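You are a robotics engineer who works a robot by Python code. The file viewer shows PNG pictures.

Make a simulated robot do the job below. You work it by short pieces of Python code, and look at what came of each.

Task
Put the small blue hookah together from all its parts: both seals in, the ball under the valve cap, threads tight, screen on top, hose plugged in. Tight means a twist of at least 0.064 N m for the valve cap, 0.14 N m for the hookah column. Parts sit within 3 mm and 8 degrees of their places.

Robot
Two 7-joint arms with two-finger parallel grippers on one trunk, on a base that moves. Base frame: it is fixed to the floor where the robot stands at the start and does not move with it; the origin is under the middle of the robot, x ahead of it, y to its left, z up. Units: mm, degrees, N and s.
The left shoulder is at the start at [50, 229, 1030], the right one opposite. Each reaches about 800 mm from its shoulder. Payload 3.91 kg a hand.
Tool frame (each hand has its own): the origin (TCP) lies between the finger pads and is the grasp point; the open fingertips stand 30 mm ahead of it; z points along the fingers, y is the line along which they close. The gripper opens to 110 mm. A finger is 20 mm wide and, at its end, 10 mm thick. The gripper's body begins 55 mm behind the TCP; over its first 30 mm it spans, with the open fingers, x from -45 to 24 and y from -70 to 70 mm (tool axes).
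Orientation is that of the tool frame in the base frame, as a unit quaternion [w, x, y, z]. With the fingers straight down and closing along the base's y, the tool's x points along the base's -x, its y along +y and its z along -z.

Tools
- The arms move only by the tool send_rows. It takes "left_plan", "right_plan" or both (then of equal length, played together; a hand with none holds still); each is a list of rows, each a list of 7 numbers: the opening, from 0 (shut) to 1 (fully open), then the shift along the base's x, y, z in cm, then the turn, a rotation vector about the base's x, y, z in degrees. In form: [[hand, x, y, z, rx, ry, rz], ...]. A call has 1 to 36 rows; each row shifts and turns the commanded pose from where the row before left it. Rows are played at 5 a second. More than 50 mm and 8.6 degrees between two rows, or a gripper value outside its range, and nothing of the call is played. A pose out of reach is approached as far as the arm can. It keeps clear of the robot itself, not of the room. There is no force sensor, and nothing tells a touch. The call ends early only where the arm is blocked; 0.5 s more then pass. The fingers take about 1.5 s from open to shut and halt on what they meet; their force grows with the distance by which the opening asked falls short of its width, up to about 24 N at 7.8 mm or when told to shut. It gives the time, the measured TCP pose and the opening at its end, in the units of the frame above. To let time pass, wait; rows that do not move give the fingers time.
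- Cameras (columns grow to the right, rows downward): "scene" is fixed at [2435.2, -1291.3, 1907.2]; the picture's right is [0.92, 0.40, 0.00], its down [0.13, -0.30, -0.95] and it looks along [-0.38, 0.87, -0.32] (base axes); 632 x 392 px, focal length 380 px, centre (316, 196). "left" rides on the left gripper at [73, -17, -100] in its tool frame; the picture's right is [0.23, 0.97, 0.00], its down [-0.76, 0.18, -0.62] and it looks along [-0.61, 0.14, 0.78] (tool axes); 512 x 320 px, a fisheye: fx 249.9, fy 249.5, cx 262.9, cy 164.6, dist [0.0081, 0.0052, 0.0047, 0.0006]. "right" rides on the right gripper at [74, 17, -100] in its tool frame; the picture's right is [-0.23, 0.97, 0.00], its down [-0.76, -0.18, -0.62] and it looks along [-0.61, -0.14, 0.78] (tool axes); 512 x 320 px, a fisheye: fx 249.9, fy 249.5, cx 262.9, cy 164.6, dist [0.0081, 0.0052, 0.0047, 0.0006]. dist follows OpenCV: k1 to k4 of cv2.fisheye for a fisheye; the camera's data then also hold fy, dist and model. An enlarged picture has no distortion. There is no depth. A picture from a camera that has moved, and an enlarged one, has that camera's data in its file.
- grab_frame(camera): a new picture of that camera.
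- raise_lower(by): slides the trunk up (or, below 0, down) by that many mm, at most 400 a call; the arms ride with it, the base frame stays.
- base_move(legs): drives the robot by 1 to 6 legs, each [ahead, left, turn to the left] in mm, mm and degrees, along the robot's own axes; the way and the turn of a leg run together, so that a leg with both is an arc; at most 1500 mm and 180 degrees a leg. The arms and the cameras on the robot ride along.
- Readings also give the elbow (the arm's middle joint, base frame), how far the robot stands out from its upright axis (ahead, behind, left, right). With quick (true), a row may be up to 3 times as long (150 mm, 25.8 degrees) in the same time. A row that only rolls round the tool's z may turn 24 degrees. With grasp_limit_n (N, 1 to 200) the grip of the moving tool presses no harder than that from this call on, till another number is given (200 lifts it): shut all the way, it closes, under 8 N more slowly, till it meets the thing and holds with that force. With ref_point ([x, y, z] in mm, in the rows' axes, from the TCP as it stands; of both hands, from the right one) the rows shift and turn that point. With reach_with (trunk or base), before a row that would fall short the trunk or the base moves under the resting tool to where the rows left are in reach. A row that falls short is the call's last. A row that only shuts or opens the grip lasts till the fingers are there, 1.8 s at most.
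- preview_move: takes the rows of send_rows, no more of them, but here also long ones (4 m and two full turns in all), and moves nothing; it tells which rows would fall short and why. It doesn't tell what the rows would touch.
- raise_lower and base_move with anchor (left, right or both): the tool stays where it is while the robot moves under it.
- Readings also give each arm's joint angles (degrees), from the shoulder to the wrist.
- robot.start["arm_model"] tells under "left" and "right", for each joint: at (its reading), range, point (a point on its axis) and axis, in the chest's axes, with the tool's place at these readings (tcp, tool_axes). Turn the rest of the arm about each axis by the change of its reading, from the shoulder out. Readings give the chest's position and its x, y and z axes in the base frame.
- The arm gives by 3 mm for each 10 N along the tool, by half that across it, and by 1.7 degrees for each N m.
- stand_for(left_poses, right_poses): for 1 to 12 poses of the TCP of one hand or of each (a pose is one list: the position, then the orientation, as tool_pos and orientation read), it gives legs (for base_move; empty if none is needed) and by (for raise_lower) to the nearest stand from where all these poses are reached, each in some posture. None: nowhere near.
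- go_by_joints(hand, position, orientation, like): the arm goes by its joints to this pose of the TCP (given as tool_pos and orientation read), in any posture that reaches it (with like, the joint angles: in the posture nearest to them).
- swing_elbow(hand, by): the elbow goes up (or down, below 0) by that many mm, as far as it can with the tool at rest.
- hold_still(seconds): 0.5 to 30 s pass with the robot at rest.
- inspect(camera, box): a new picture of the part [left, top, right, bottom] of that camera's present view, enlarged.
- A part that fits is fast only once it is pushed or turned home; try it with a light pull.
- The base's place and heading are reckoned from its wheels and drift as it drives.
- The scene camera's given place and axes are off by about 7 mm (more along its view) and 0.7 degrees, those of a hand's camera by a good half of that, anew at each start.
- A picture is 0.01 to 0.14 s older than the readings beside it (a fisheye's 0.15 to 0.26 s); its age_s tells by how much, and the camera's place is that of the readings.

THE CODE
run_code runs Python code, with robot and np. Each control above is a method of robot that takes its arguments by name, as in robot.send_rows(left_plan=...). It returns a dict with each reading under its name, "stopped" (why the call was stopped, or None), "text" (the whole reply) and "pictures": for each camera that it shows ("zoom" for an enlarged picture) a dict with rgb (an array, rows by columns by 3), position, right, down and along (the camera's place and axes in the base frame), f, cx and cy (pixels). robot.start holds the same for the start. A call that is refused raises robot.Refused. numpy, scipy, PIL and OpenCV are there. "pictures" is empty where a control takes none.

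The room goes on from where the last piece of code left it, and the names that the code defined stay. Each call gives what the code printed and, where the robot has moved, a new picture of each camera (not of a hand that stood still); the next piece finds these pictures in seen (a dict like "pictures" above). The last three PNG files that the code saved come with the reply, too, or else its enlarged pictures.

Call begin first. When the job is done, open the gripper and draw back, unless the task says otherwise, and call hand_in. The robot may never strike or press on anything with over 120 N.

Request:
begin()

```text
The code runs in /workdir/runs/start0.
t: 0.0
left_tool_pos: [314.7, 159.7, 1076.9]
left_orientation: [0.0, -0.002, 1.0, 0.001]
left_grip_width: 109.9
left_joint angles: [112.3, 42.2, -66.6, 115.0, -55.8, 115.2, -95.7]
left_elbow: [268.8, 422.9, 1129.0]
right_tool_pos: [406.5, -90.2, 1146.7]
right_orientation: [0.0, 0.0, 1.0, -0.001]
right_grip_width: 110.1
right_joint angles: [124.5, 22.8, -80.9, 80.9, -59.3, 115.2, -112.2]
right_elbow: [290.7, -331.1, 1199.6]
trunk travel left (down, up): [-250.0, 253.0]
robot x, y, heading: [-1.0, -1.9, 0.3]
stands out: [452.0, 295.0, 492.0, 397.0]
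chest position: [-0.1, -0.2, 1029.6]
chest axes: [[1.0, 0.0, 0.0], [0.0, 1.0, 0.0], [0.0, 0.0, 1.0]]
at 0 s; pictures: scene, right, left
```

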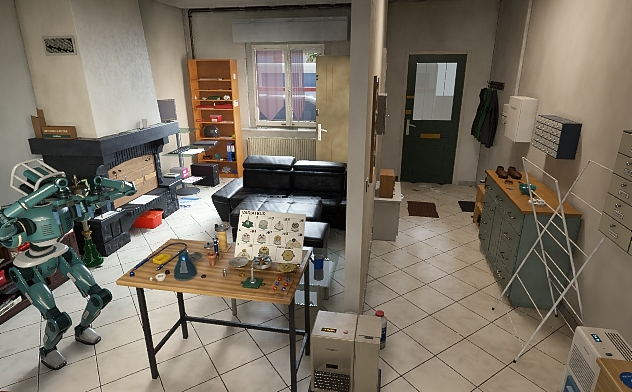

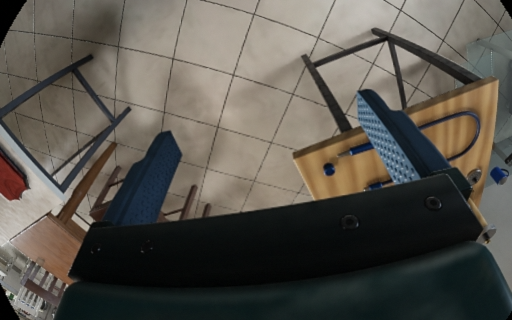

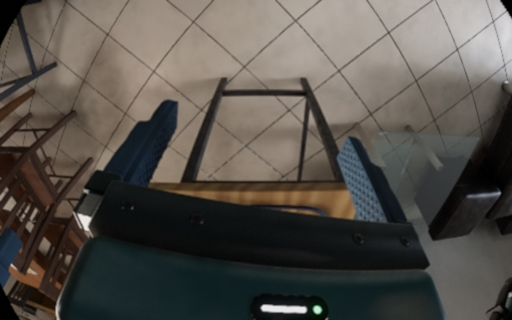

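```python
r=robot.inspect(camera="scene", box=[110,200,320,330])
from PIL import Image
Image.fromarray(r['pictures']['zoom']['rgb']).save('a.png')
print(r['text'])
r=robot.inspect(camera="scene", box=[125,232,230,297])
Image.fromarray(r['pictures']['zoom']['rgb']).save('b.png')
r=robot.inspect(camera="scene", box=[205,205,320,297])
Image.fromarray(r['pictures']['zoom']['rgb']).save('c.png')
print(robot.start['arm_model'])
print(robot.start.keys())
```

```text
3.01 times; it has an f, cx and cy of its own
{'left': {'at': [112.25, 42.25, -66.61, 115.05, -55.83, 115.16, -95.72], 'range': [[-66.0, 170.0], [-23.0, 147.0], [-147.0, 147.0], [2.0, 144.0], [-164.0, 164.0], [-115.0, 115.0], [-172.0, 172.0]], 'point': [[50.0, 164.6, 0.0], [50.0, 229.0, 0.0], [113.7, 291.5, 26.1], [270.8, 423.8, 98.9], [295.5, 343.9, 150.0], [314.1, 160.2, 236.9], [314.1, 160.2, 181.9]], 'axis': [[0.0, -1.0, 0.0], [-0.3787, 0.0, 0.9255], [-0.6851, -0.6724, -0.2803], [0.5946, -0.2939, -0.7484], [-0.0912, 0.9002, -0.4259], [0.9949, 0.1009, 0.0003], [-0.0004, 0.0008, 1.0]], 'slides': [False, False, False, False, False, False, False], 'tcp': [314.2, 160.1, 46.9], 'tool_axes': [[-1.0, -0.0012, -0.0004], [-0.0012, 1.0, -0.0008], [0.0004, -0.0008, -1.0]]}, 'right': {'at': [124.54, 22.75, -80.87, 80.92, -59.34, 115.16, -112.15], 'range': [[-66.0, 170.0], [-23.0, 147.0], [-147.0, 147.0], [2.0, 144.0], [-164.0, 164.0], [-115.0, 115.0], [-172.0, 172.0]], 'point': [[50.0, -164.6, 0.0], [50.0, -229.0, 0.0], [120.6, -265.0, 48.6], [290.0, -330.7, 169.0], [337.1, -260.7, 219.1], [406.8, -89.7, 305.8], [406.8, -89.7, 250.8]], 'axis': [[0.0, -1.0, 0.0], [0.567, 0.0, -0.8237], [0.7597, -0.3867, 0.5228], [-0.6103, -0.1463, 0.7785], [0.3416, 0.8381, 0.4253], [-0.9261, 0.3774, 0.0001], [0.0, 0.0001, -1.0]], 'slides': [False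, False, False, False, False, False, False], 'tcp': [406.8, -89.7, 115.8], 'tool_axes': [[-1.0, 0.0003, 0.0], [0.0003, 1.0, 0.0001], [0.0, 0.0001, -1.0]]}}
dict_keys(['stopped', 'text', 't', 'left_tool_pos', 'left_orientation', 'left_grip_width', 'left_joint angles', 'left_elbow', 'right_tool_pos', 'right_orientation', 'right_grip_width', 'right_joint angles', 'right_elbow', 'trunk travel left (down, up)', 'robot x, y, heading', 'stands out', 'chest position', 'chest axes', 'pictures', 'arm_model'])
at 0 s; pictures: a.png, b.png, c.png
```

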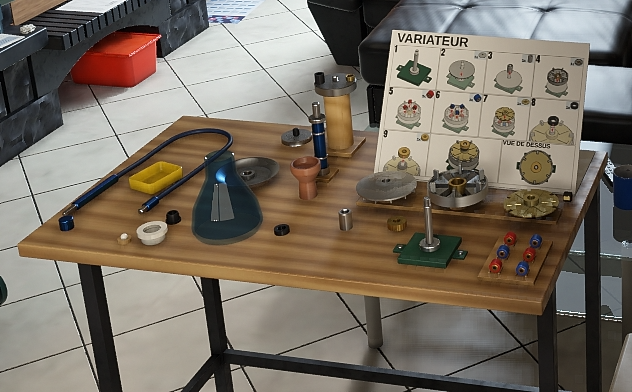

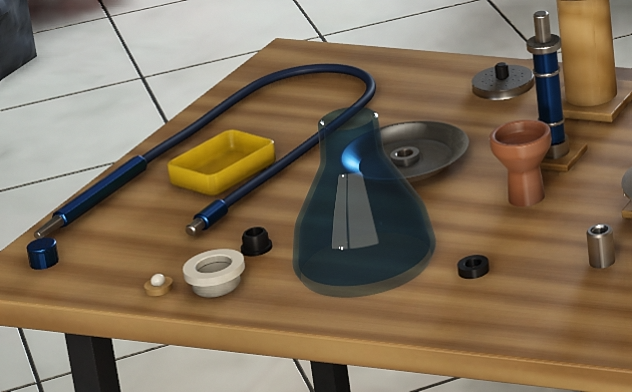

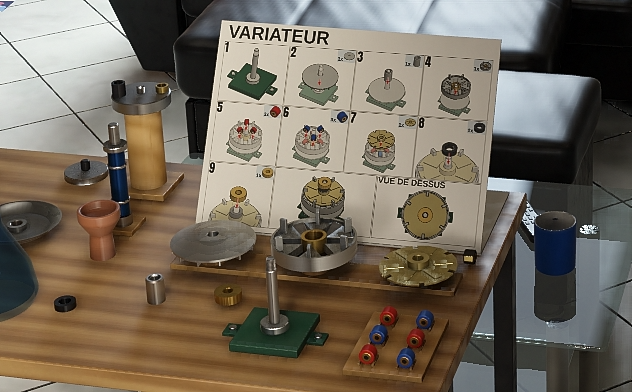

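```python
def zoom(cam,box,fn=None,sc=1):
    r=robot.inspect(camera=cam, box=box)
    p=r['pictures']['zoom']
    if fn:
        im=Image.fromarray(p['rgb'])
        if sc!=1: im=im.resize((int(im.width*sc),int(im.height*sc)),Image.LANCZOS)
        im.save(fn)
    return p
z1=zoom('scene',[192,215,262,275],'a.png',2)
z2=zoom('scene',[122,240,202,290],'b.png',2)
z3=zoom('scene',[40,170,140,280],'c.png',2)
for z in (z1,z2,z3): print({k:(v if k!='rgb' else v.shape) for k,v in z.items()})
print({k:(v if k!='rgb' else v.shape) for k,v in robot.start['pictures']['left'].items()})
```

```text
{'position': array([ 2435.2, -1291.3,  1907.2]), 'right': array([0.916 , 0.4011, 0.    ]), 'down': array([ 0.1296, -0.2959, -0.9464]), 'along': array([-0.3796,  0.8669, -0.323 ]), 'f': 2479.5, 'cx': 897.5, 'cy': -124.1, 'age_s': 0.081, 'rgb': (392, 632, 3)}
{'position': array([ 2435.2, -1291.3,  1907.2]), 'right': array([0.916 , 0.4011, 0.    ]), 'down': array([ 0.1296, -0.2959, -0.9464]), 'along': array([-0.3796,  0.8669, -0.323 ]), 'f': 2975.4, 'cx': 1523.4, 'cy': -345.0, 'age_s': 0.081, 'rgb': (392, 632, 3)}
{'position': array([ 2435.2, -1291.3,  1907.2]), 'right': array([0.916 , 0.4011, 0.    ]), 'down': array([ 0.1296, -0.2959, -0.9464]), 'along': array([-0.3796,  0.8669, -0.323 ]), 'f': 1352.5, 'cx': 1121.4, 'cy': 92.7, 'age_s': 0.081, 'rgb': (392, 632, 3)}
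{'position': array([ 242.2,  142. , 1175.3]), 'right': array([-0.2284,  0.9736, -0.0018]), 'down': array([0.7614, 0.1799, 0.6229]), 'along': array([ 0.6067,  0.1409, -0.7823]), 'f': 249.9, 'cx': 262.9, 'cy': 164.6, 'fy': 249.5, 'dist': array([0.0081, 0.0052, 0.0047, 0.0006]), 'model': 'fisheye', 'age_s': 0.23, 'rgb': (320, 512, 3)}
at 0 s; pictures: a.png, b.png, c.png
```

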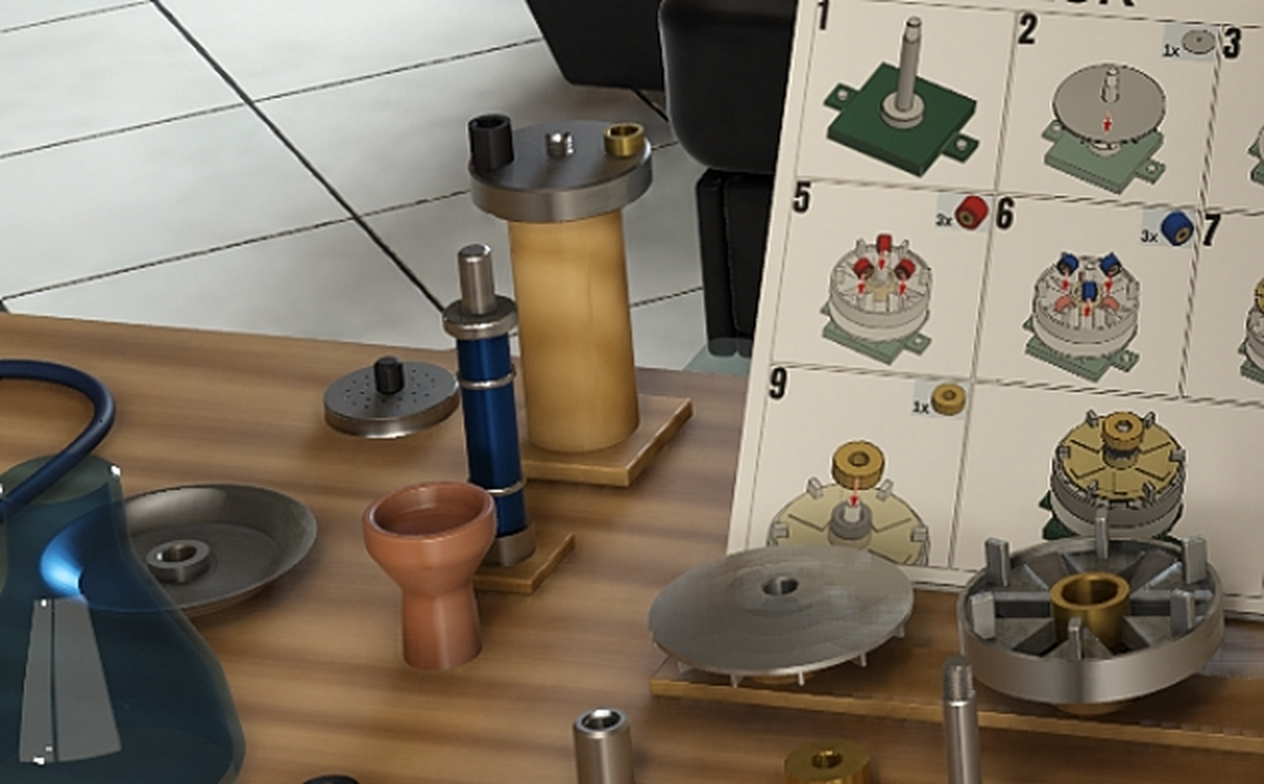

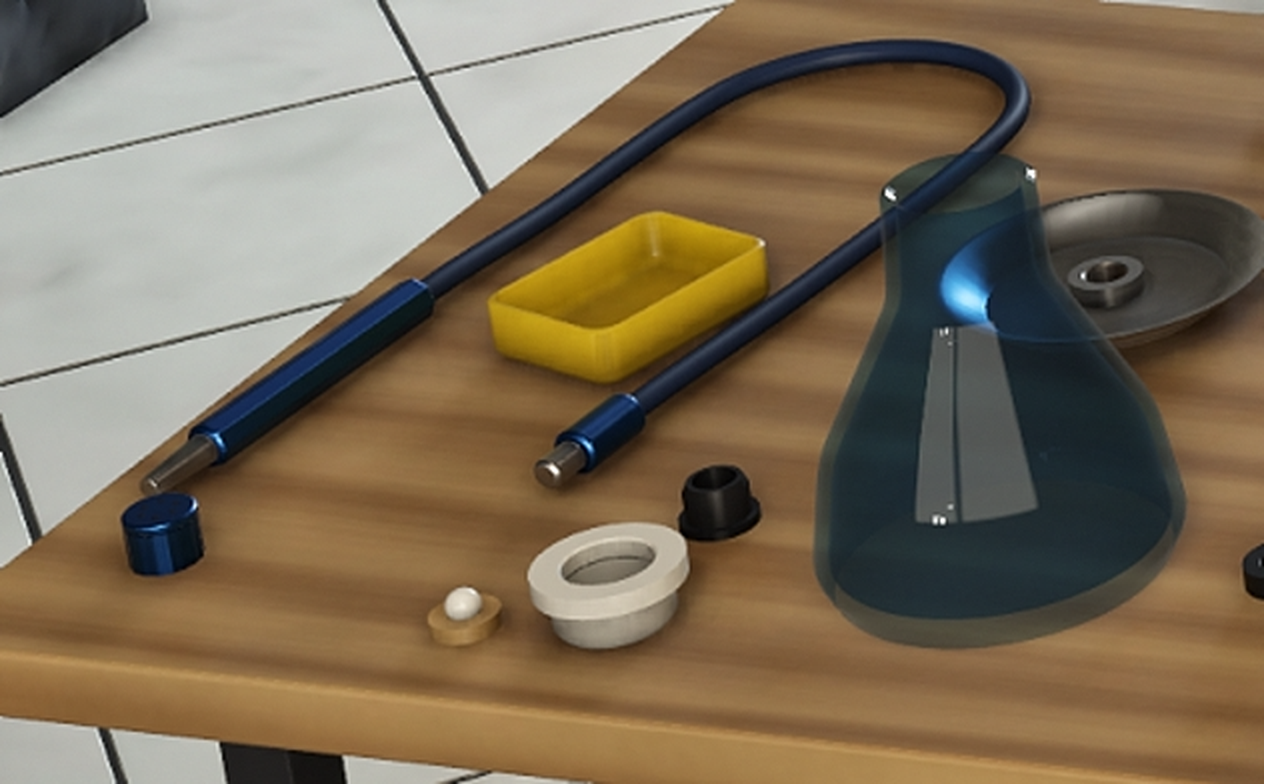

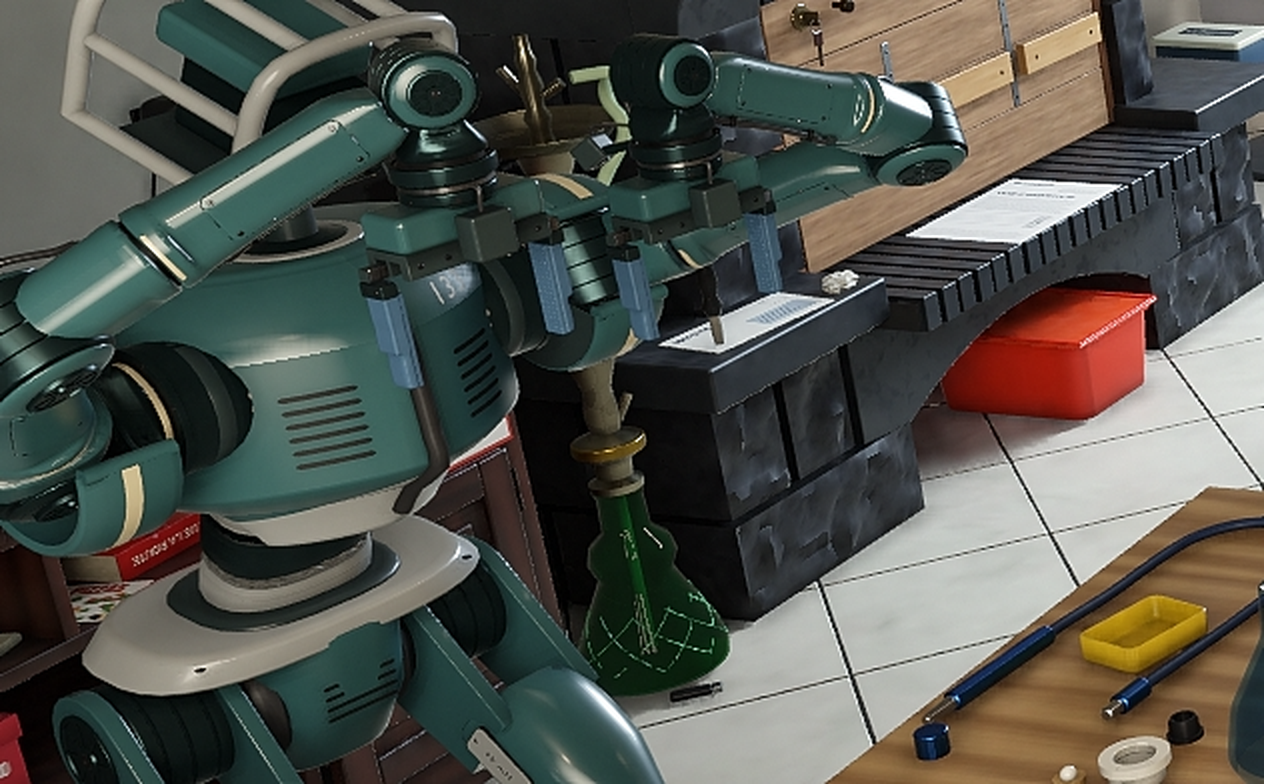

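```python
import cv2, json
from scipy.spatial.transform import Rotation as Rot
np.set_printoptions(precision=1,suppress=True,linewidth=160)
def ray(p,u,v):
    if p.get('model')=='fisheye':
        K=np.array([[p['f'],0,p['cx']],[0,p['fy'],p['cy']],[0,0,1]])
        xd=(u-p['cx'])/p['f']; yd=(v-p['cy'])/p['fy']
        td=np.hypot(xd,yd); th=td; k=p['dist']
        for i in range(20):
            th=td/(1+k[0]*th**2+k[1]*th**4+k[2]*th**6+k[3]*th**8)
        s=np.sin(th)/max(td,1e-9)
        d=p['right']*xd*s+p['down']*yd*s+p['along']*np.cos(th)
    else:
        d=p['right']*(u-p['cx'])/p['f']+p['down']*(v-p['cy'])/p.get('fy',p['f'])+p['along']
    return np.array(p['position'],float),d/np.linalg.norm(d)
def proj(p,X):
    X=np.atleast_2d(np.array(X,float))-p['position']
    x=X@p['right'];y=X@p['down'];z=X@p['along']
    if p.get('model')=='fisheye':
        r=np.hypot(x,y); th=np.arctan2(r,z);k=p['dist']
        td=th*(1+k[0]*th**2+k[1]*th**4+k[2]*th**6+k[3]*th**8)
        o=np.c_[p['cx']+p['f']*td*x/np.maximum(r,1e-9),p['cy']+p['fy']*td*y/np.maximum(r,1e-9)]
    else:
        o=np.c_[p['cx']+p['f']*x/z,p['cy']+p.get('fy',p['f'])*y/z]
    return o
def onz(p,u,v,z):
    o,d=ray(p,u,v); return o+d*(z-o[2])/d[2]
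def tri(obs):
    A=np.zeros((3,3));b=np.zeros(3);rs=[]
    for p,u,v in obs:
        o,d=ray(p,u,v);M=np.eye(3)-np.outer(d,d);A+=M;b+=M@o;rs.append((o,M))
    X=np.linalg.solve(A,b)
    return X,[round(float(np.linalg.norm(M@(X-o))),1) for o,M in rs]
S=robot.start['pictures']['scene'];R0=robot.start['pictures']['right'];L0=robot.start['pictures']['left']
print('corner',tri([(S,116.3,281.3),(R0,294,154)]))
print('cap',tri([(z2,81,260),(R0,329,168)]))
print('leg feet',onz(S,155,378,0),onz(S,185,338,0),onz(S,307.5,355,0))
for z in (750,):
    for n,(u,v) in dict(c1=(116.3,281.3),c2=(170.5,238.7),c3=(290.5,301),c4=(313,247.5)).items(): print(n,onz(S,u,v,z))
```

```text
corner (array([686.1, -67.9, 781.2]), [12.8, 12.8])
cap (array([729.4,   6.5, 802.1]), [11.1, 11.1])
leg feet [701.9  70.8   0. ] [612.  448.6   0. ] [1518.6  654.1    0. ]
c1 [637.  -18.3 750. ]
c2 [505.4 540.4 750. ]
c3 [1633.3  208.7  750. ]
c4 [1488.7  819.9  750. ]
at 0 s; pictures: none, as the robot has not moved
```

```python
import pickle,os
def q2R(q): return Rot.from_quat([q[1],q[2],q[3],q[0]]).as_matrix()
def R2q(R):
    q=Rot.from_matrix(R).as_quat(); return [float(q[3]),float(q[0]),float(q[1]),float(q[2])]
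def Rz(a): return Rot.from_euler('z',a,degrees=True).as_matrix()
def Ry(a): return Rot.from_euler('y',a,degrees=True).as_matrix()
def Rx(a): return Rot.from_euler('x',a,degrees=True).as_matrix()
RD=np.diag([-1.,1,-1])
def ori(yaw=0,pitch=0,roll=0):
    # pitch>0 : fingers tilt forward (toward yaw direction); roll about tool z
    return Rz(yaw)@Ry(-pitch)@RD@Rz(roll)
ST={'last':robot.start}
CMD={}
def upd(r):
    ST['last']=r; return r
def meas(h):
    r=ST['last']; return np.array(r[h+'_tool_pos'],float),q2R(r[h+'_orientation'])
def sync(h):
    p,R=meas(h); g=CMD[h][2] if h in CMD else 1.0
    CMD[h]=[p,R,g]
for h in ('left','right'): sync(h)
def show(r=None):
    r=r or ST['last']
    for h in ('left','right'):
        p=np.array(r[h+'_tool_pos']);R=q2R(r[h+'_orientation'])
        print(h[0],p,'d',p-CMD[h][0],'dR',Rot.from_matrix(R@CMD[h][1].T).as_rotvec(degrees=True),'w',r[h+'_grip_width'],'J',np.round(r[h+'_joint angles']).astype(int))
    print('t',r['t'],'base',r['robot x, y, heading'],'chest',r['chest position'],'stopped',r['stopped'])
def mkrows(p0,R0,p1,R1,g,step=30,astep=7,n=None):
    dp=np.array(p1,float)-p0; rv=Rot.from_matrix(R1@R0.T).as_rotvec(degrees=True)
    n=n or max(1,int(np.ceil(max(np.linalg.norm(dp)/step,np.linalg.norm(rv)/astep))))
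    return [[float(g)]+list(map(float,dp/n/10))+list(map(float,rv/n)) for i in range(n)]
r=upd(robot.raise_lower(by=150)); sync('left');sync('right'); show()
rl=mkrows(CMD['left'][0],CMD['left'][1],[380,230,1250],ori(10,25),1,n=8)
rr=mkrows(CMD['right'][0],CMD['right'][1],[450,-90,1250],ori(25,25),1,n=8)
r=upd(robot.send_rows(left_plan=rl,right_plan=rr)); print(r['text']); print(r['pictures'].keys())
```

```text
l [ 314.5  161.1 1225.9] d [0. 0. 0.] dR [0. 0. 0.] w 109.9 J [112  42 -67 115 -56 115 -96]
r [ 407.3  -91.1 1294.5] d [0. 0. 0.] dR [0. 0. 0.] w 110.1 J [ 124   23  -81   81  -59  115 -112]
t 2.4 base [-1.0, -1.9, 0.3] chest [-0.2, -0.8, 1179.3] stopped None
t: 4.6
left_tool_pos: [380.9, 229.4, 1251.0]
left_orientation: [0.214, -0.085, 0.973, 0.02]
left_grip_width: 109.9
left_joint angles: [125.8, 54.7, -80.3, 117.7, -77.0, 107.5, -106.1]
left_elbow: [207.2, 468.9, 1298.3]
right_tool_pos: [449.1, -88.7, 1250.6]
right_orientation: [0.21, -0.211, 0.953, 0.049]
right_grip_width: 110.1
right_joint angles: [122.5, 34.5, -84.9, 100.6, -76.0, 89.3, -135.3]
right_elbow: [271.8, -386.8, 1326.7]
left joints allow a turn about the tool's z of: [60.0, -280.0]
right joints allow a turn about the tool's z of: [340.0, -30.0]
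trunk travel left (down, up): [-400.0, 103.0]
robot x, y, heading: [-1.0, -1.9, 0.3]
stands out: [495.0, 295.0, 534.0, 449.0]
chest position: [0.4, 0.3, 1180.7]
chest axes: [[1.0, 0.0, 0.0001], [0.0, 1.0, -0.0001], [-0.0001, 0.0001, 1.0]]
dict_keys([])
at 5 s; pictures: scene, right, left
```

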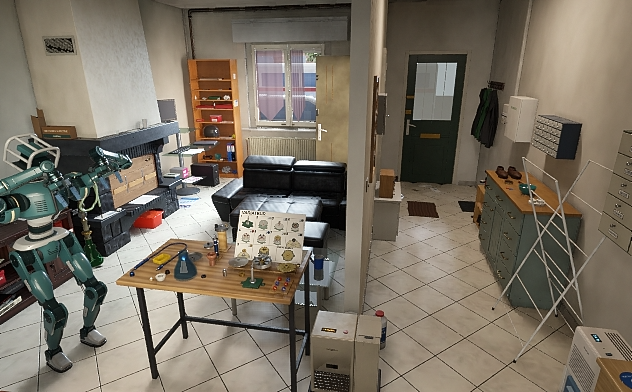

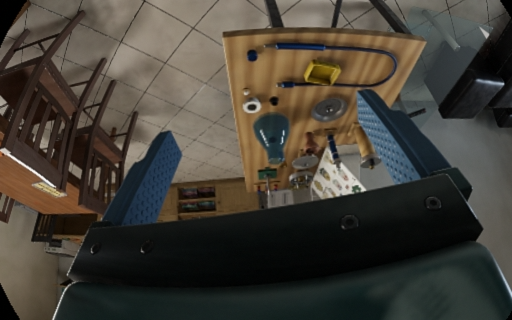

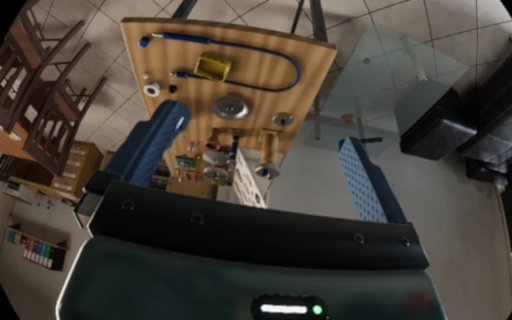

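```python
CMD['left']=[np.array([380.,230,1250]),ori(10,25),1];CMD['right']=[np.array([450.,-90,1250]),ori(25,25),1]
R1=seen['right'];L1=seen['left']
zr=zoom('right',[210,15,440,175],'a.png',2)
zl=zoom('left',[110,5,350,185],'b.png',2)
print(zr['rgb'].shape,zl['rgb'].shape,zr.keys())
print('c1',tri([(R1,223,37),(L1,121.5,23)]))
print('c2',tri([(R1,426,43),(L1,337,50)]))
print('cap',tri([(R1,252,56),(L1,144,42)]))
print('seal',tri([(R1,252,106),(L1,152,91)]))
print('tray',tri([(R1,329,108),(L1,230,107)]))
```

```text
(512, 512, 3) (512, 512, 3) dict_keys(['position', 'right', 'down', 'along', 'f', 'cx', 'cy', 'age_s', 'rgb'])
c1 (array([689.3, -83.4, 789.4]), [5.4, 5.4])
c2 (array([548.4, 441.2, 816.1]), [2.2, 2.2])
cap (array([722.7,  -7.6, 808.7]), [3.1, 3.1])
seal (array([901.9,  26.6, 819.3]), [3.4, 3.4])
tray (array([880.4, 277.6, 815. ]), [2.2, 2.2])
at 5 s; pictures: a.png, b.png
```

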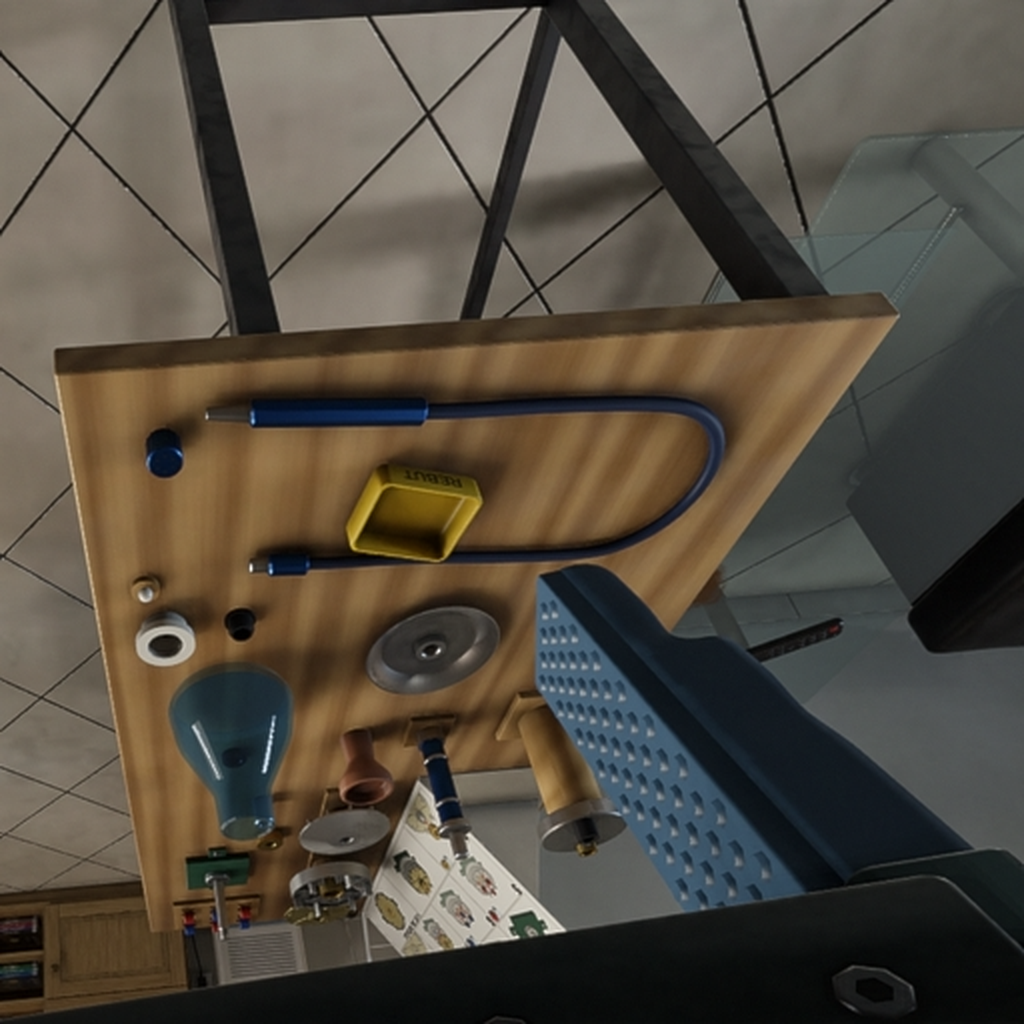

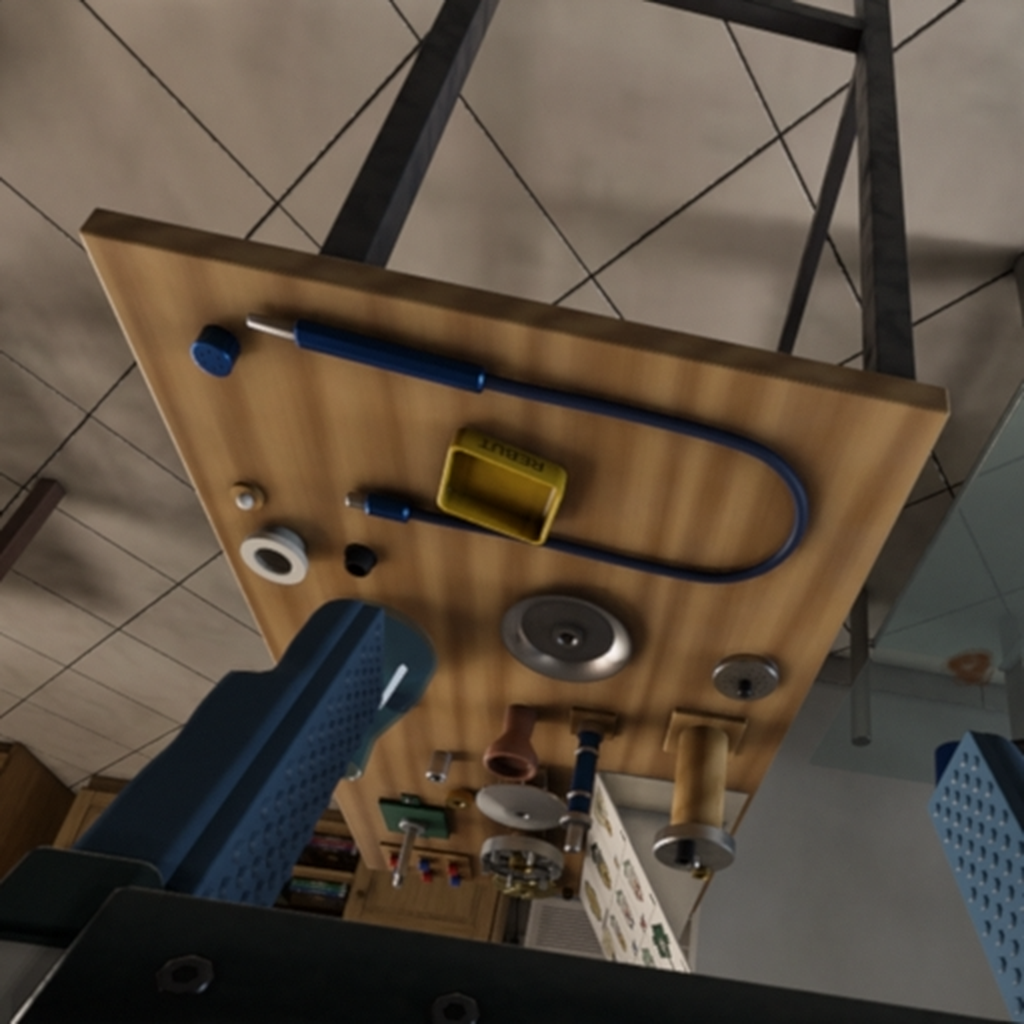

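```python
r=upd(robot.raise_lower(by=95)); 
for h in ('left','right'): CMD[h][0]=CMD[h][0]+[0,0,95]
show()
z=zoom('scene',[0,200,230,392],'a.png',2)
print(onz(S,64,366,0),onz(S,103,346,0))
```

```text
l [ 381.   228.4 1345.1] d [ 1.  -1.6  0.1] dR [ 0.   0.2 -0. ] w 109.9 J [ 127   55  -82  118  -77  107 -106]
r [ 449.7  -88.5 1345.4] d [-0.3  1.5  0.4] dR [0.2 0.3 0. ] w 110.1 J [ 123   34  -86  100  -76   89 -136]
t 6.4 base [-1.0, -1.9, 0.3] chest [-0.5, 0.4, 1273.4] stopped None
[ 61.1 -96.3   0. ] [130.1 144.6   0. ]
at 6 s; pictures: scene, right, left, a.png
```

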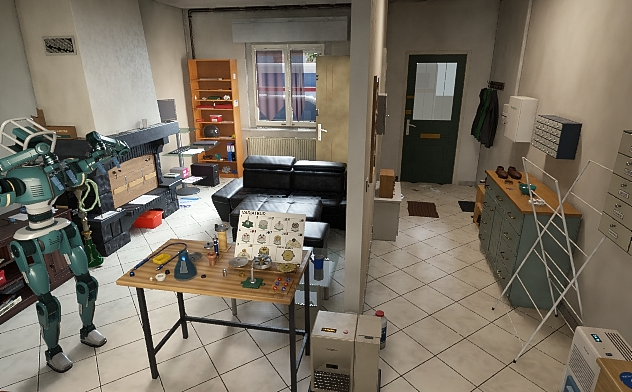

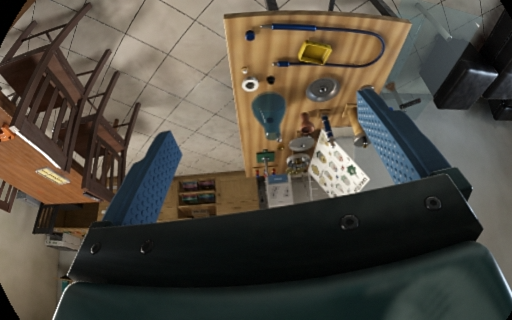

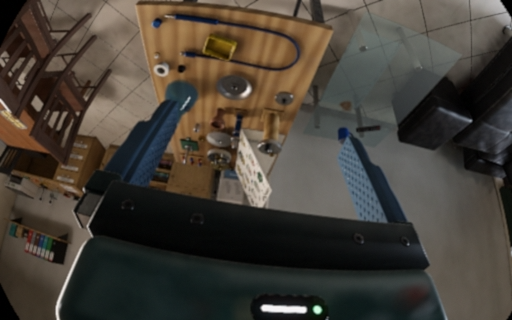

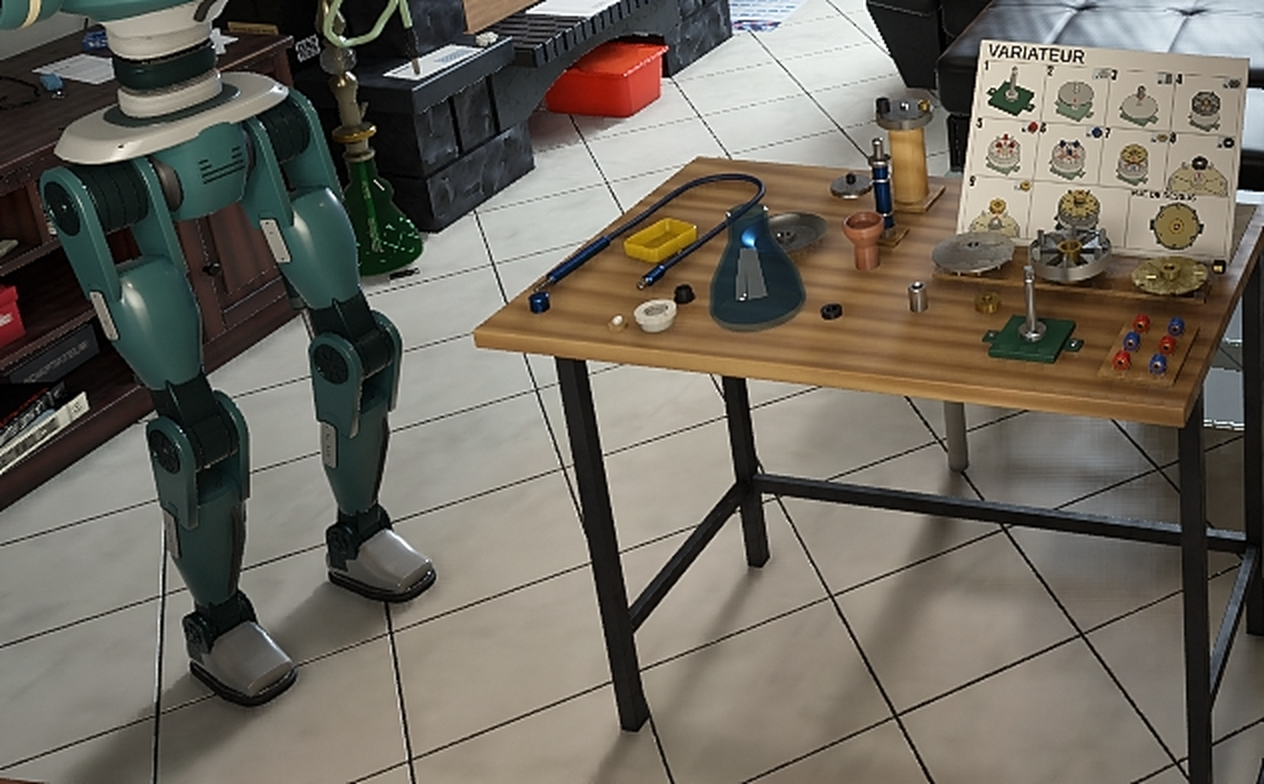

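```python
c1=np.array([689.,-83]);ex=np.array([np.cos(np.radians(15)),np.sin(np.radians(15))]);ey=np.array([-ex[1],ex[0]])
tgt=c1-250*ex+230*ey
d=tgt-np.array([-1,-1.9]); print(tgt,d@ex,d@ey)
r=upd(robot.base_move(legs=[[0,0,14.7],[float(d@ex),float(d@ey),0]]))
sync('left');sync('right');show(); print(r['text'])
```

```text
[388.   74.5] 395.4985955816427 -26.921725632782714
l [ 665.1  382.9 1346. ] d [0. 0. 0.] dR [0. 0. 0.] w 109.9 J [ 127   55  -82  118  -76  107 -106]
r [ 810.5   93.4 1346.4] d [0. 0. 0.] dR [0. 0. 0.] w 110.1 J [ 123   34  -86  100  -75   89 -136]
t 14.4 base [356.1, 66.1, 14.5] chest [355.6, 65.4, 1274.6] stopped stopped in leg 2: the robot was blocked (the scanner: something stands in the base's way); the commanded pose is now the measured one
t: 14.4
left_tool_pos: [665.1, 382.9, 1346.0]
left_orientation: [0.21, -0.208, 0.954, 0.046]
left_grip_width: 109.9
left_joint angles: [127.0, 54.7, -81.5, 117.5, -76.5, 106.9, -106.4]
left_elbow: [436.3, 571.6, 1393.7]
right_tool_pos: [810.5, 93.4, 1346.4]
right_orientation: [0.202, -0.33, 0.919, 0.075]
right_grip_width: 110.1
right_joint angles: [123.3, 34.4, -85.5, 100.3, -75.4, 89.0, -135.5]
right_elbow: [713.2, -240.5, 1424.0]
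trunk travel left (down, up): [-494.0, 9.0]
robot x, y, heading: [356.1, 66.1, 14.5]
stands out: [495.0, 295.0, 534.0, 449.0]
chest position: [355.6, 65.4, 1274.6]
chest axes: [[0.9677, 0.2522, 0.0], [-0.2522, 0.9677, 0.0], [0.0, 0.0, 1.0]]
stopped in leg 2: the robot was blocked (the scanner: something stands in the base's way); the commanded pose is now the measured one
at 14 s; pictures: scene, right, left
```

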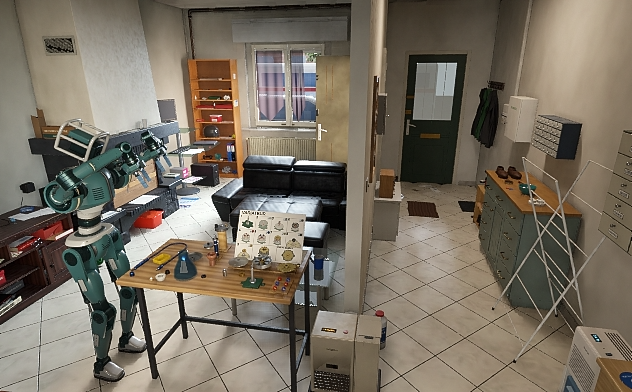

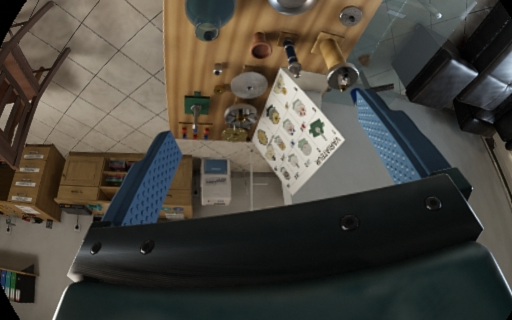

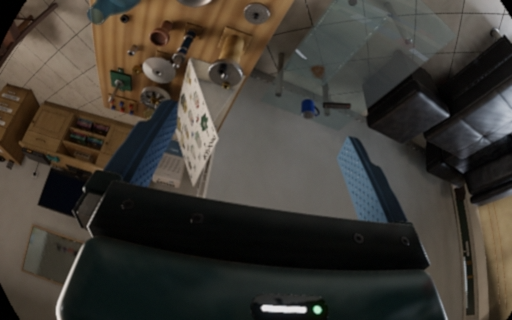

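```python
def T(p): 
    p=np.array(p,float); d=p[:2]-c1; return np.array([d@ex,d@ey]+list(p[2:]))
for uv in [(85,12),(104,59),(136,112),(29,4),(180,182),(240,178)]: print(uv,T(onz(R1,*uv,0)))
R2=seen['right'];L2=seen['left']
for uv in [(66,31),(58,145),(64,153),(165,156),(203,160),(229,160)]: print(uv,T(onz(R2,*uv,0)))
zr=zoom('right',[165,0,375,150],'a.png',2)
zl=zoom('left',[80,0,290,130],'b.png',2)
```

```text
(85, 12) [ 116.7 -836.9    0. ]
(104, 59) [ 479.3 -886.7    0. ]
(136, 112) [1055.5 -901.5    0. ]
(29, 4) [  -82.2 -1162.5     0. ]
(180, 182) [2477.9 -988.2    0. ]
(240, 178) [2537.4 -209.8    0. ]
(66, 31) [ 894.9 -867.4    0. ]
(58, 145) [ 2299.3 -1596.5    -0. ]
(64, 153) [ 2477.1 -1603.2     0. ]
(165, 156) [2528.2 -323.3    0. ]
(203, 160) [2609.6  111.6    0. ]
(229, 160) [2600.5  414.7    0. ]
at 14 s; pictures: a.png, b.png
```

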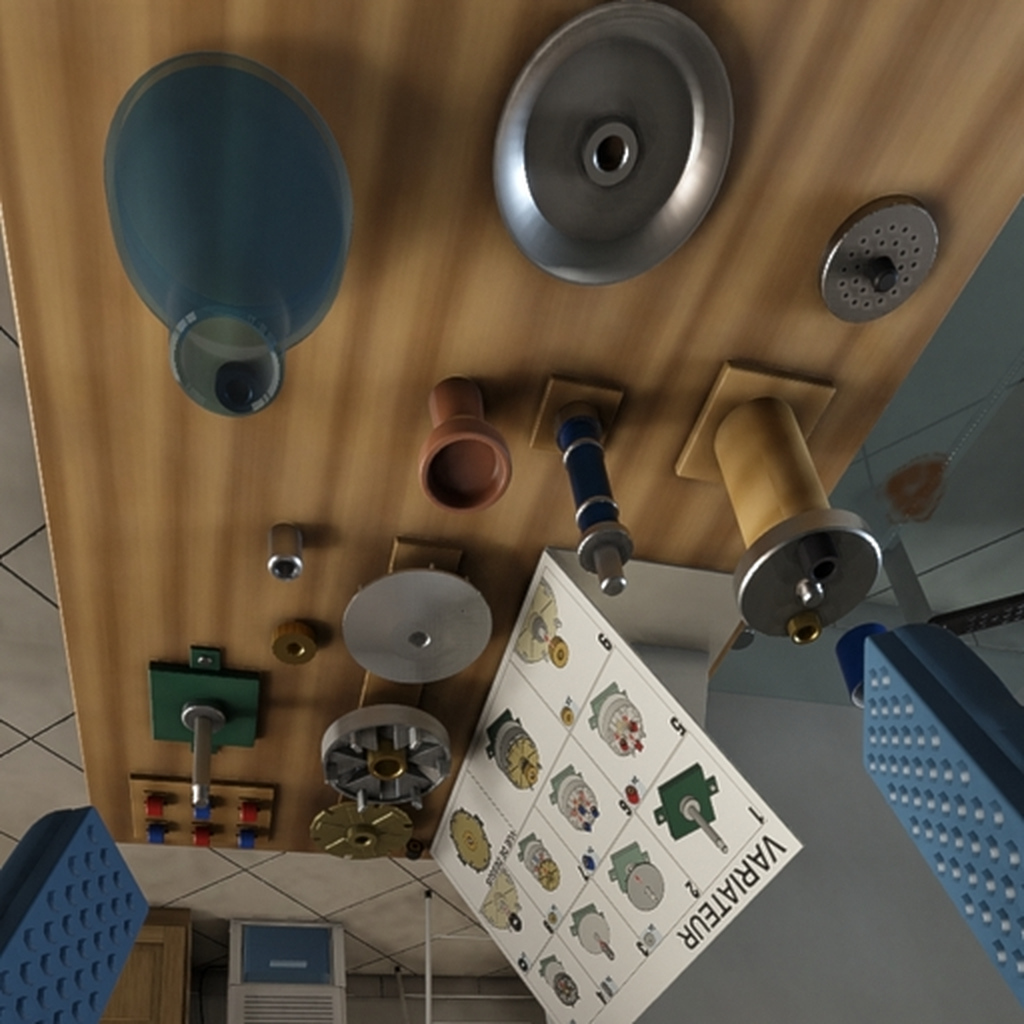

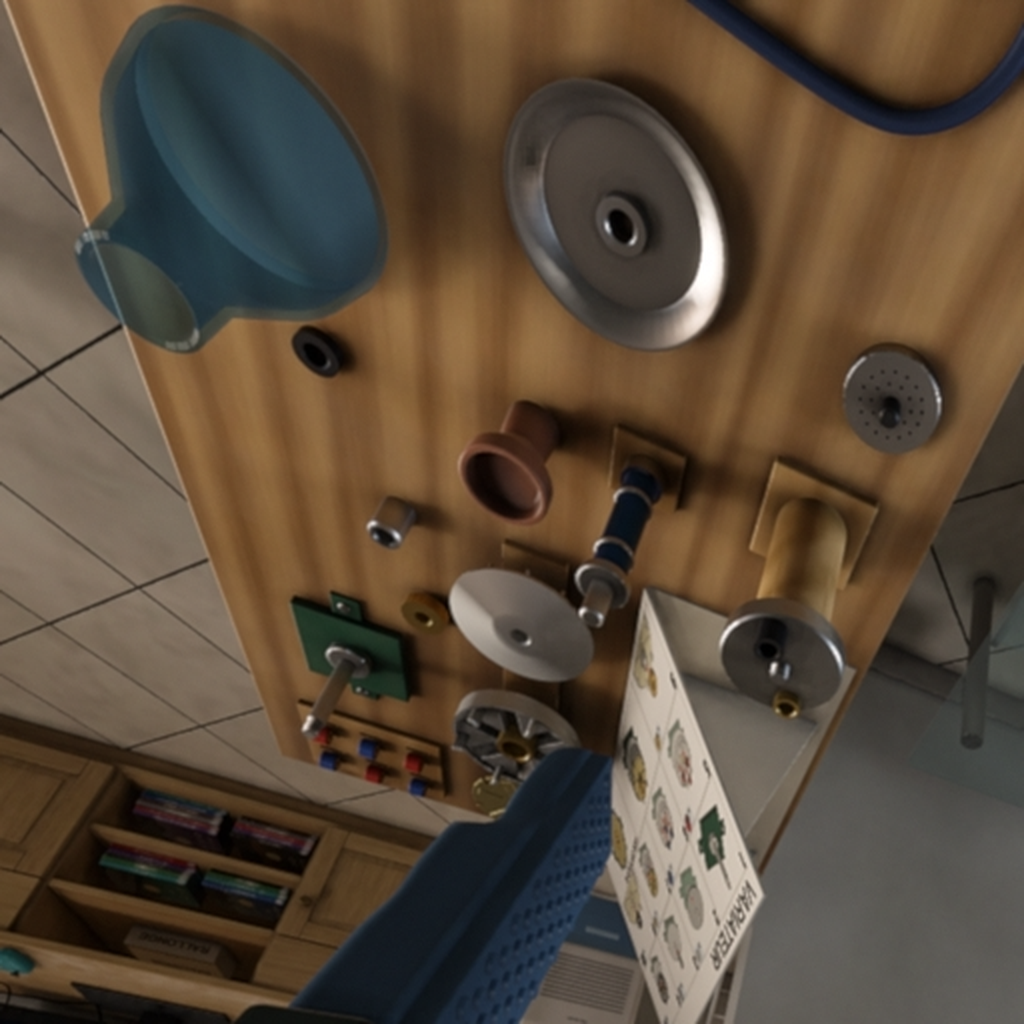

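```python
pts=dict(vasetop=((228,360),(137,290)),tray=((610,152),(620,224)),screenknob=((884,277),(888,417)),bowl=((466,467),(504,478)),coltop=((612,586),(592,618)),stud=((812,595),(779,672)),sock=((823,568),(769,649)),valve=((805,632),(786,707)),colbase=((553,376),(616,427)),hubbase=((728,361),(778,459)),board=((802,846),(763,893)),board0=((547,548),(644,589)),green=((150,662),(292,599)))
for n,(a,b) in pts.items():
    X,e=tri([(zr,a[0]/2,a[1]/2),(zl,b[0]/2,b[1]/2)]); print(n,X,T(X),e)
```

```text
vasetop [993.7 106.9 952.4] [343.5 104.6 952.4] [5.2, 5.2]
tray [889.8 277.1 817.9] [287.2 295.9 817.9] [5.8, 5.8]
screenknob [867.2 450.3 836.9] [310.1 469.  836.9] [6.3, 6.3]
bowl [1045.7  266.4  874.3] [435.  245.1 874.3] [4.0, 4.0]
coltop [1025.8  344.   964.7] [435.9 325.3 964.7] [4.4, 4.4]
stud [977.6 456.5 972.7] [418.4 446.4 972.7] [3.2, 3.2]
sock [955.2 439.2 982.1] [392.3 435.5 982.1] [4.1, 4.1]
valve [1002.2  475.2  972.7] [447.  458.2 972.7] [3.3, 3.3]
colbase [1004.3  313.5  816.6] [407.2 301.3 816.6] [5.6, 5.6]
hubbase [950.8 411.4 816.5] [380.8 409.8 816.5] [5.9, 5.9]
board [1083.2  518.4 1071.4] [ 536.4  478.9 1071.4] [0.9, 0.9]
board0 [1114.6  375.9  822.1] [529.9 333.1 822.1] [5.0, 5.0]
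green [1345.2  135.   813.5] [690.3  40.7 813.5] [4.6, 4.6]
at 14 s; pictures: none, as the robot has not moved
```

```python
for uv in [(90,57),(129,109),(113,145),(121,168),(194,186),(208,205),(63,188)]: print(uv,T(onz(R0,*uv,0)))
for uv in [(55,66),(31,28),(74,112),(92,160)]: print(uv,T(onz(L0,*uv,0)))
Image.fromarray(R0['rgb']).resize((1024,640),Image.LANCZOS).save('a.png')
Image.fromarray(L0['rgb']).resize((1024,640),Image.LANCZOS).save('b.png')
print(T([356.1,66.1]))
```

```text
(90, 57) [-617.7 -858.2    0. ]
(129, 109) [-218.4 -867.1    0. ]
(113, 145) [  -94.3 -1175.9     0. ]
(121, 168) [   78.2 -1279.7     0. ]
(194, 186) [ 475.2 -882.6    0. ]
(208, 205) [ 682.6 -911.8    0. ]
(63, 188) [  -76.  -2067.6     0. ]
(55, 66) [-210.8 -888.2    0. ]
(31, 28) [-481.9 -998.3    0. ]
(74, 112) [ 105.7 -865.7    0. ]
(92, 160) [ 484.8 -893.8    0. ]
[-283.   230.2]
at 14 s; pictures: a.png, b.png
```

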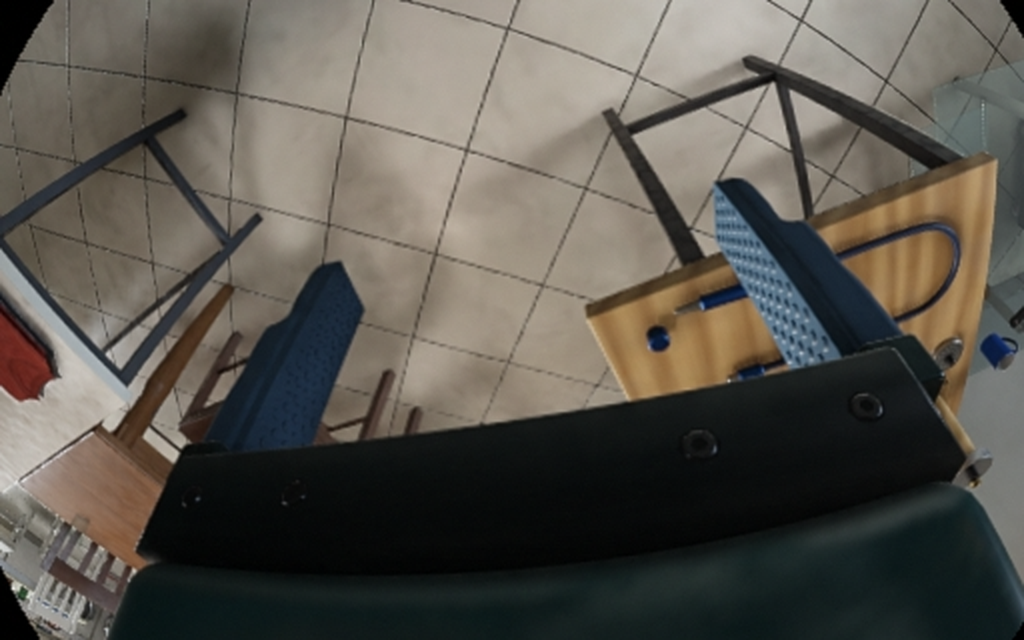

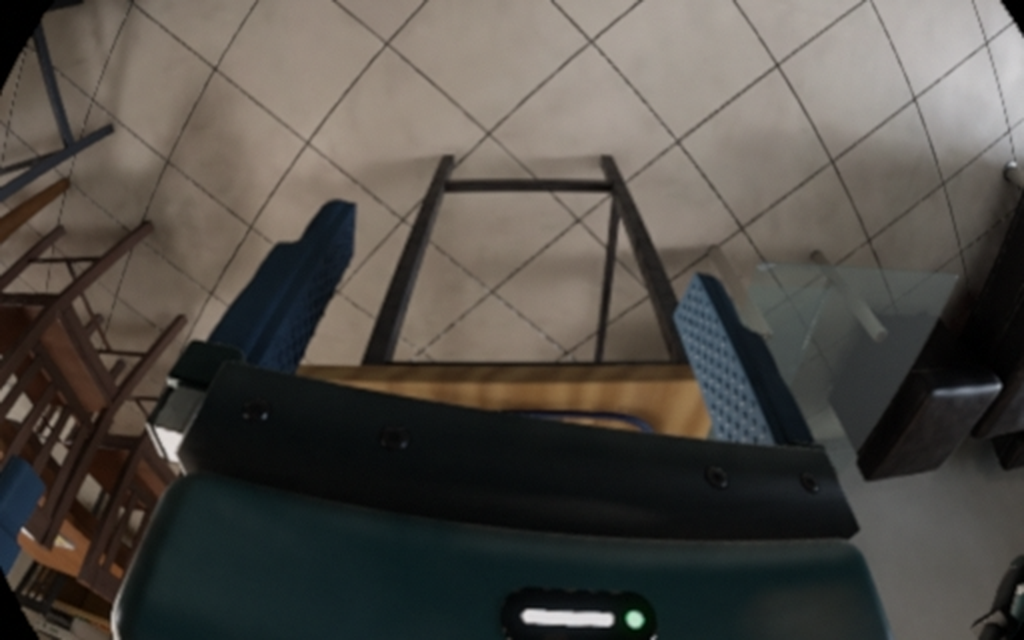

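```python
r=upd(robot.base_move(legs=[[-130,0,0],[0,-480,0],[0,0,90.5],[-140,0,0]]))
sync('left');sync('right');show(); print(T(r['robot x, y, heading'][:2]))
if not r['stopped']:
    r=upd(robot.base_move(legs=[[0,-770,0]]))
    sync('left');sync('right');show(); print(T(r['robot x, y, heading'][:2]))
```

```text
l [  65.3 -248.2 1345.9] d [0. 0. 0.] dR [0. 0. 0.] w 109.9 J [ 127   55  -82  118  -76  107 -106]
r [ 357.1 -105.8 1346. ] d [0. 0. 0.] dR [0. 0. 0.] w 110.1 J [ 123   34  -86  100  -75   89 -136]
t 25.1 base [378.6, -557.9, 103.7] chest [377.3, -561.1, 1273.6] stopped None
[-422.7 -378.4]
l [ 815.1  -57.4 1346.3] d [0. 0. 0.] dR [0. 0. 0.] w 109.9 J [ 127   55  -82  118  -76  107 -106]
r [1107.8   85.3 1344.9] d [0. 0. 0.] dR [0. 0. 0.] w 110.1 J [ 123   34  -86  100  -75   89 -136]
t 32.1 base [1129.4, -373.2, 103.3] chest [1127.0, -372.2, 1274.0] stopped None
[ 350.3 -394.3]
at 32 s; pictures: scene, right, left
```

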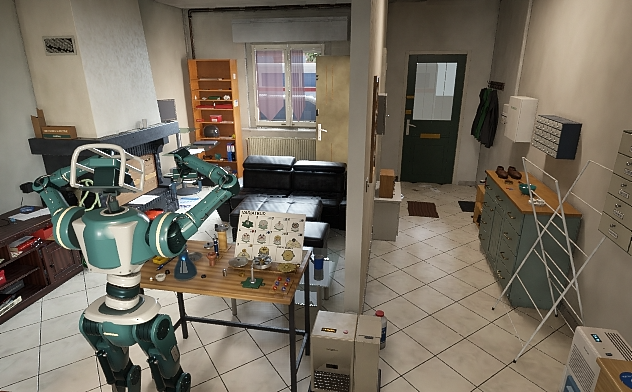

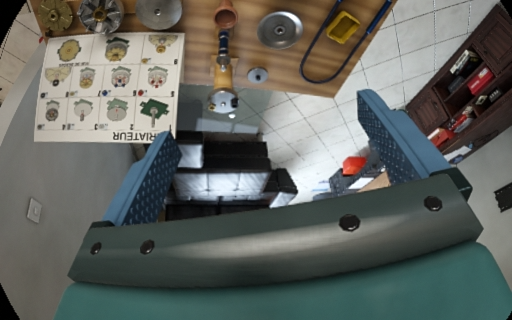

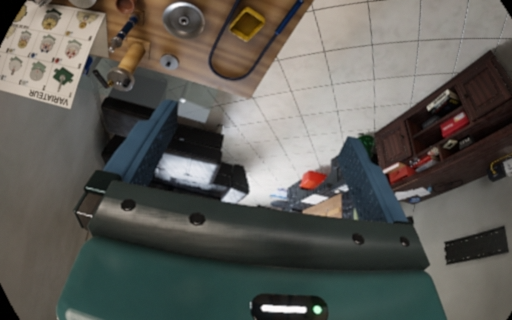

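```python
r=upd(robot.base_move(legs=[[100,0,1.2]]))
sync('left');sync('right');show(); print(T(r['robot x, y, heading'][:2]))
if not r['stopped']:
    r=upd(robot.base_move(legs=[[80,0,0]]))
    sync('left');sync('right');show(); print(T(r['robot x, y, heading'][:2]))
z=zoom('scene',[70,190,290,340],'a.png',2)
```

```text
l [ 783.6   32.2 1345.8] d [0. 0. 0.] dR [0. 0. 0.] w 109.9 J [ 127   55  -82  118  -77  107 -106]
r [1073.1  179.1 1346.3] d [0. 0. 0.] dR [0. 0. 0.] w 110.1 J [ 123   34  -86  100  -75   89 -136]
t 33.6 base [1101.5, -277.5, 104.7] chest [1101.6, -275.8, 1275.2] stopped None
[ 348.1 -294.6]
l [ 763.1  110.3 1344.7] d [0. 0. 0.] dR [0. 0. 0.] w 109.9 J [ 127   55  -82  118  -77  107 -106]
r [1052.4  257.9 1344.6] d [0. 0. 0.] dR [0. 0. 0.] w 110.1 J [ 123   34  -86  100  -75   89 -136]
t 35.0 base [1080.8, -199.0, 104.6] chest [1081.5, -199.0, 1274.4] stopped None
[ 348.4 -213.5]
at 35 s; pictures: scene, right, left, a.png
```

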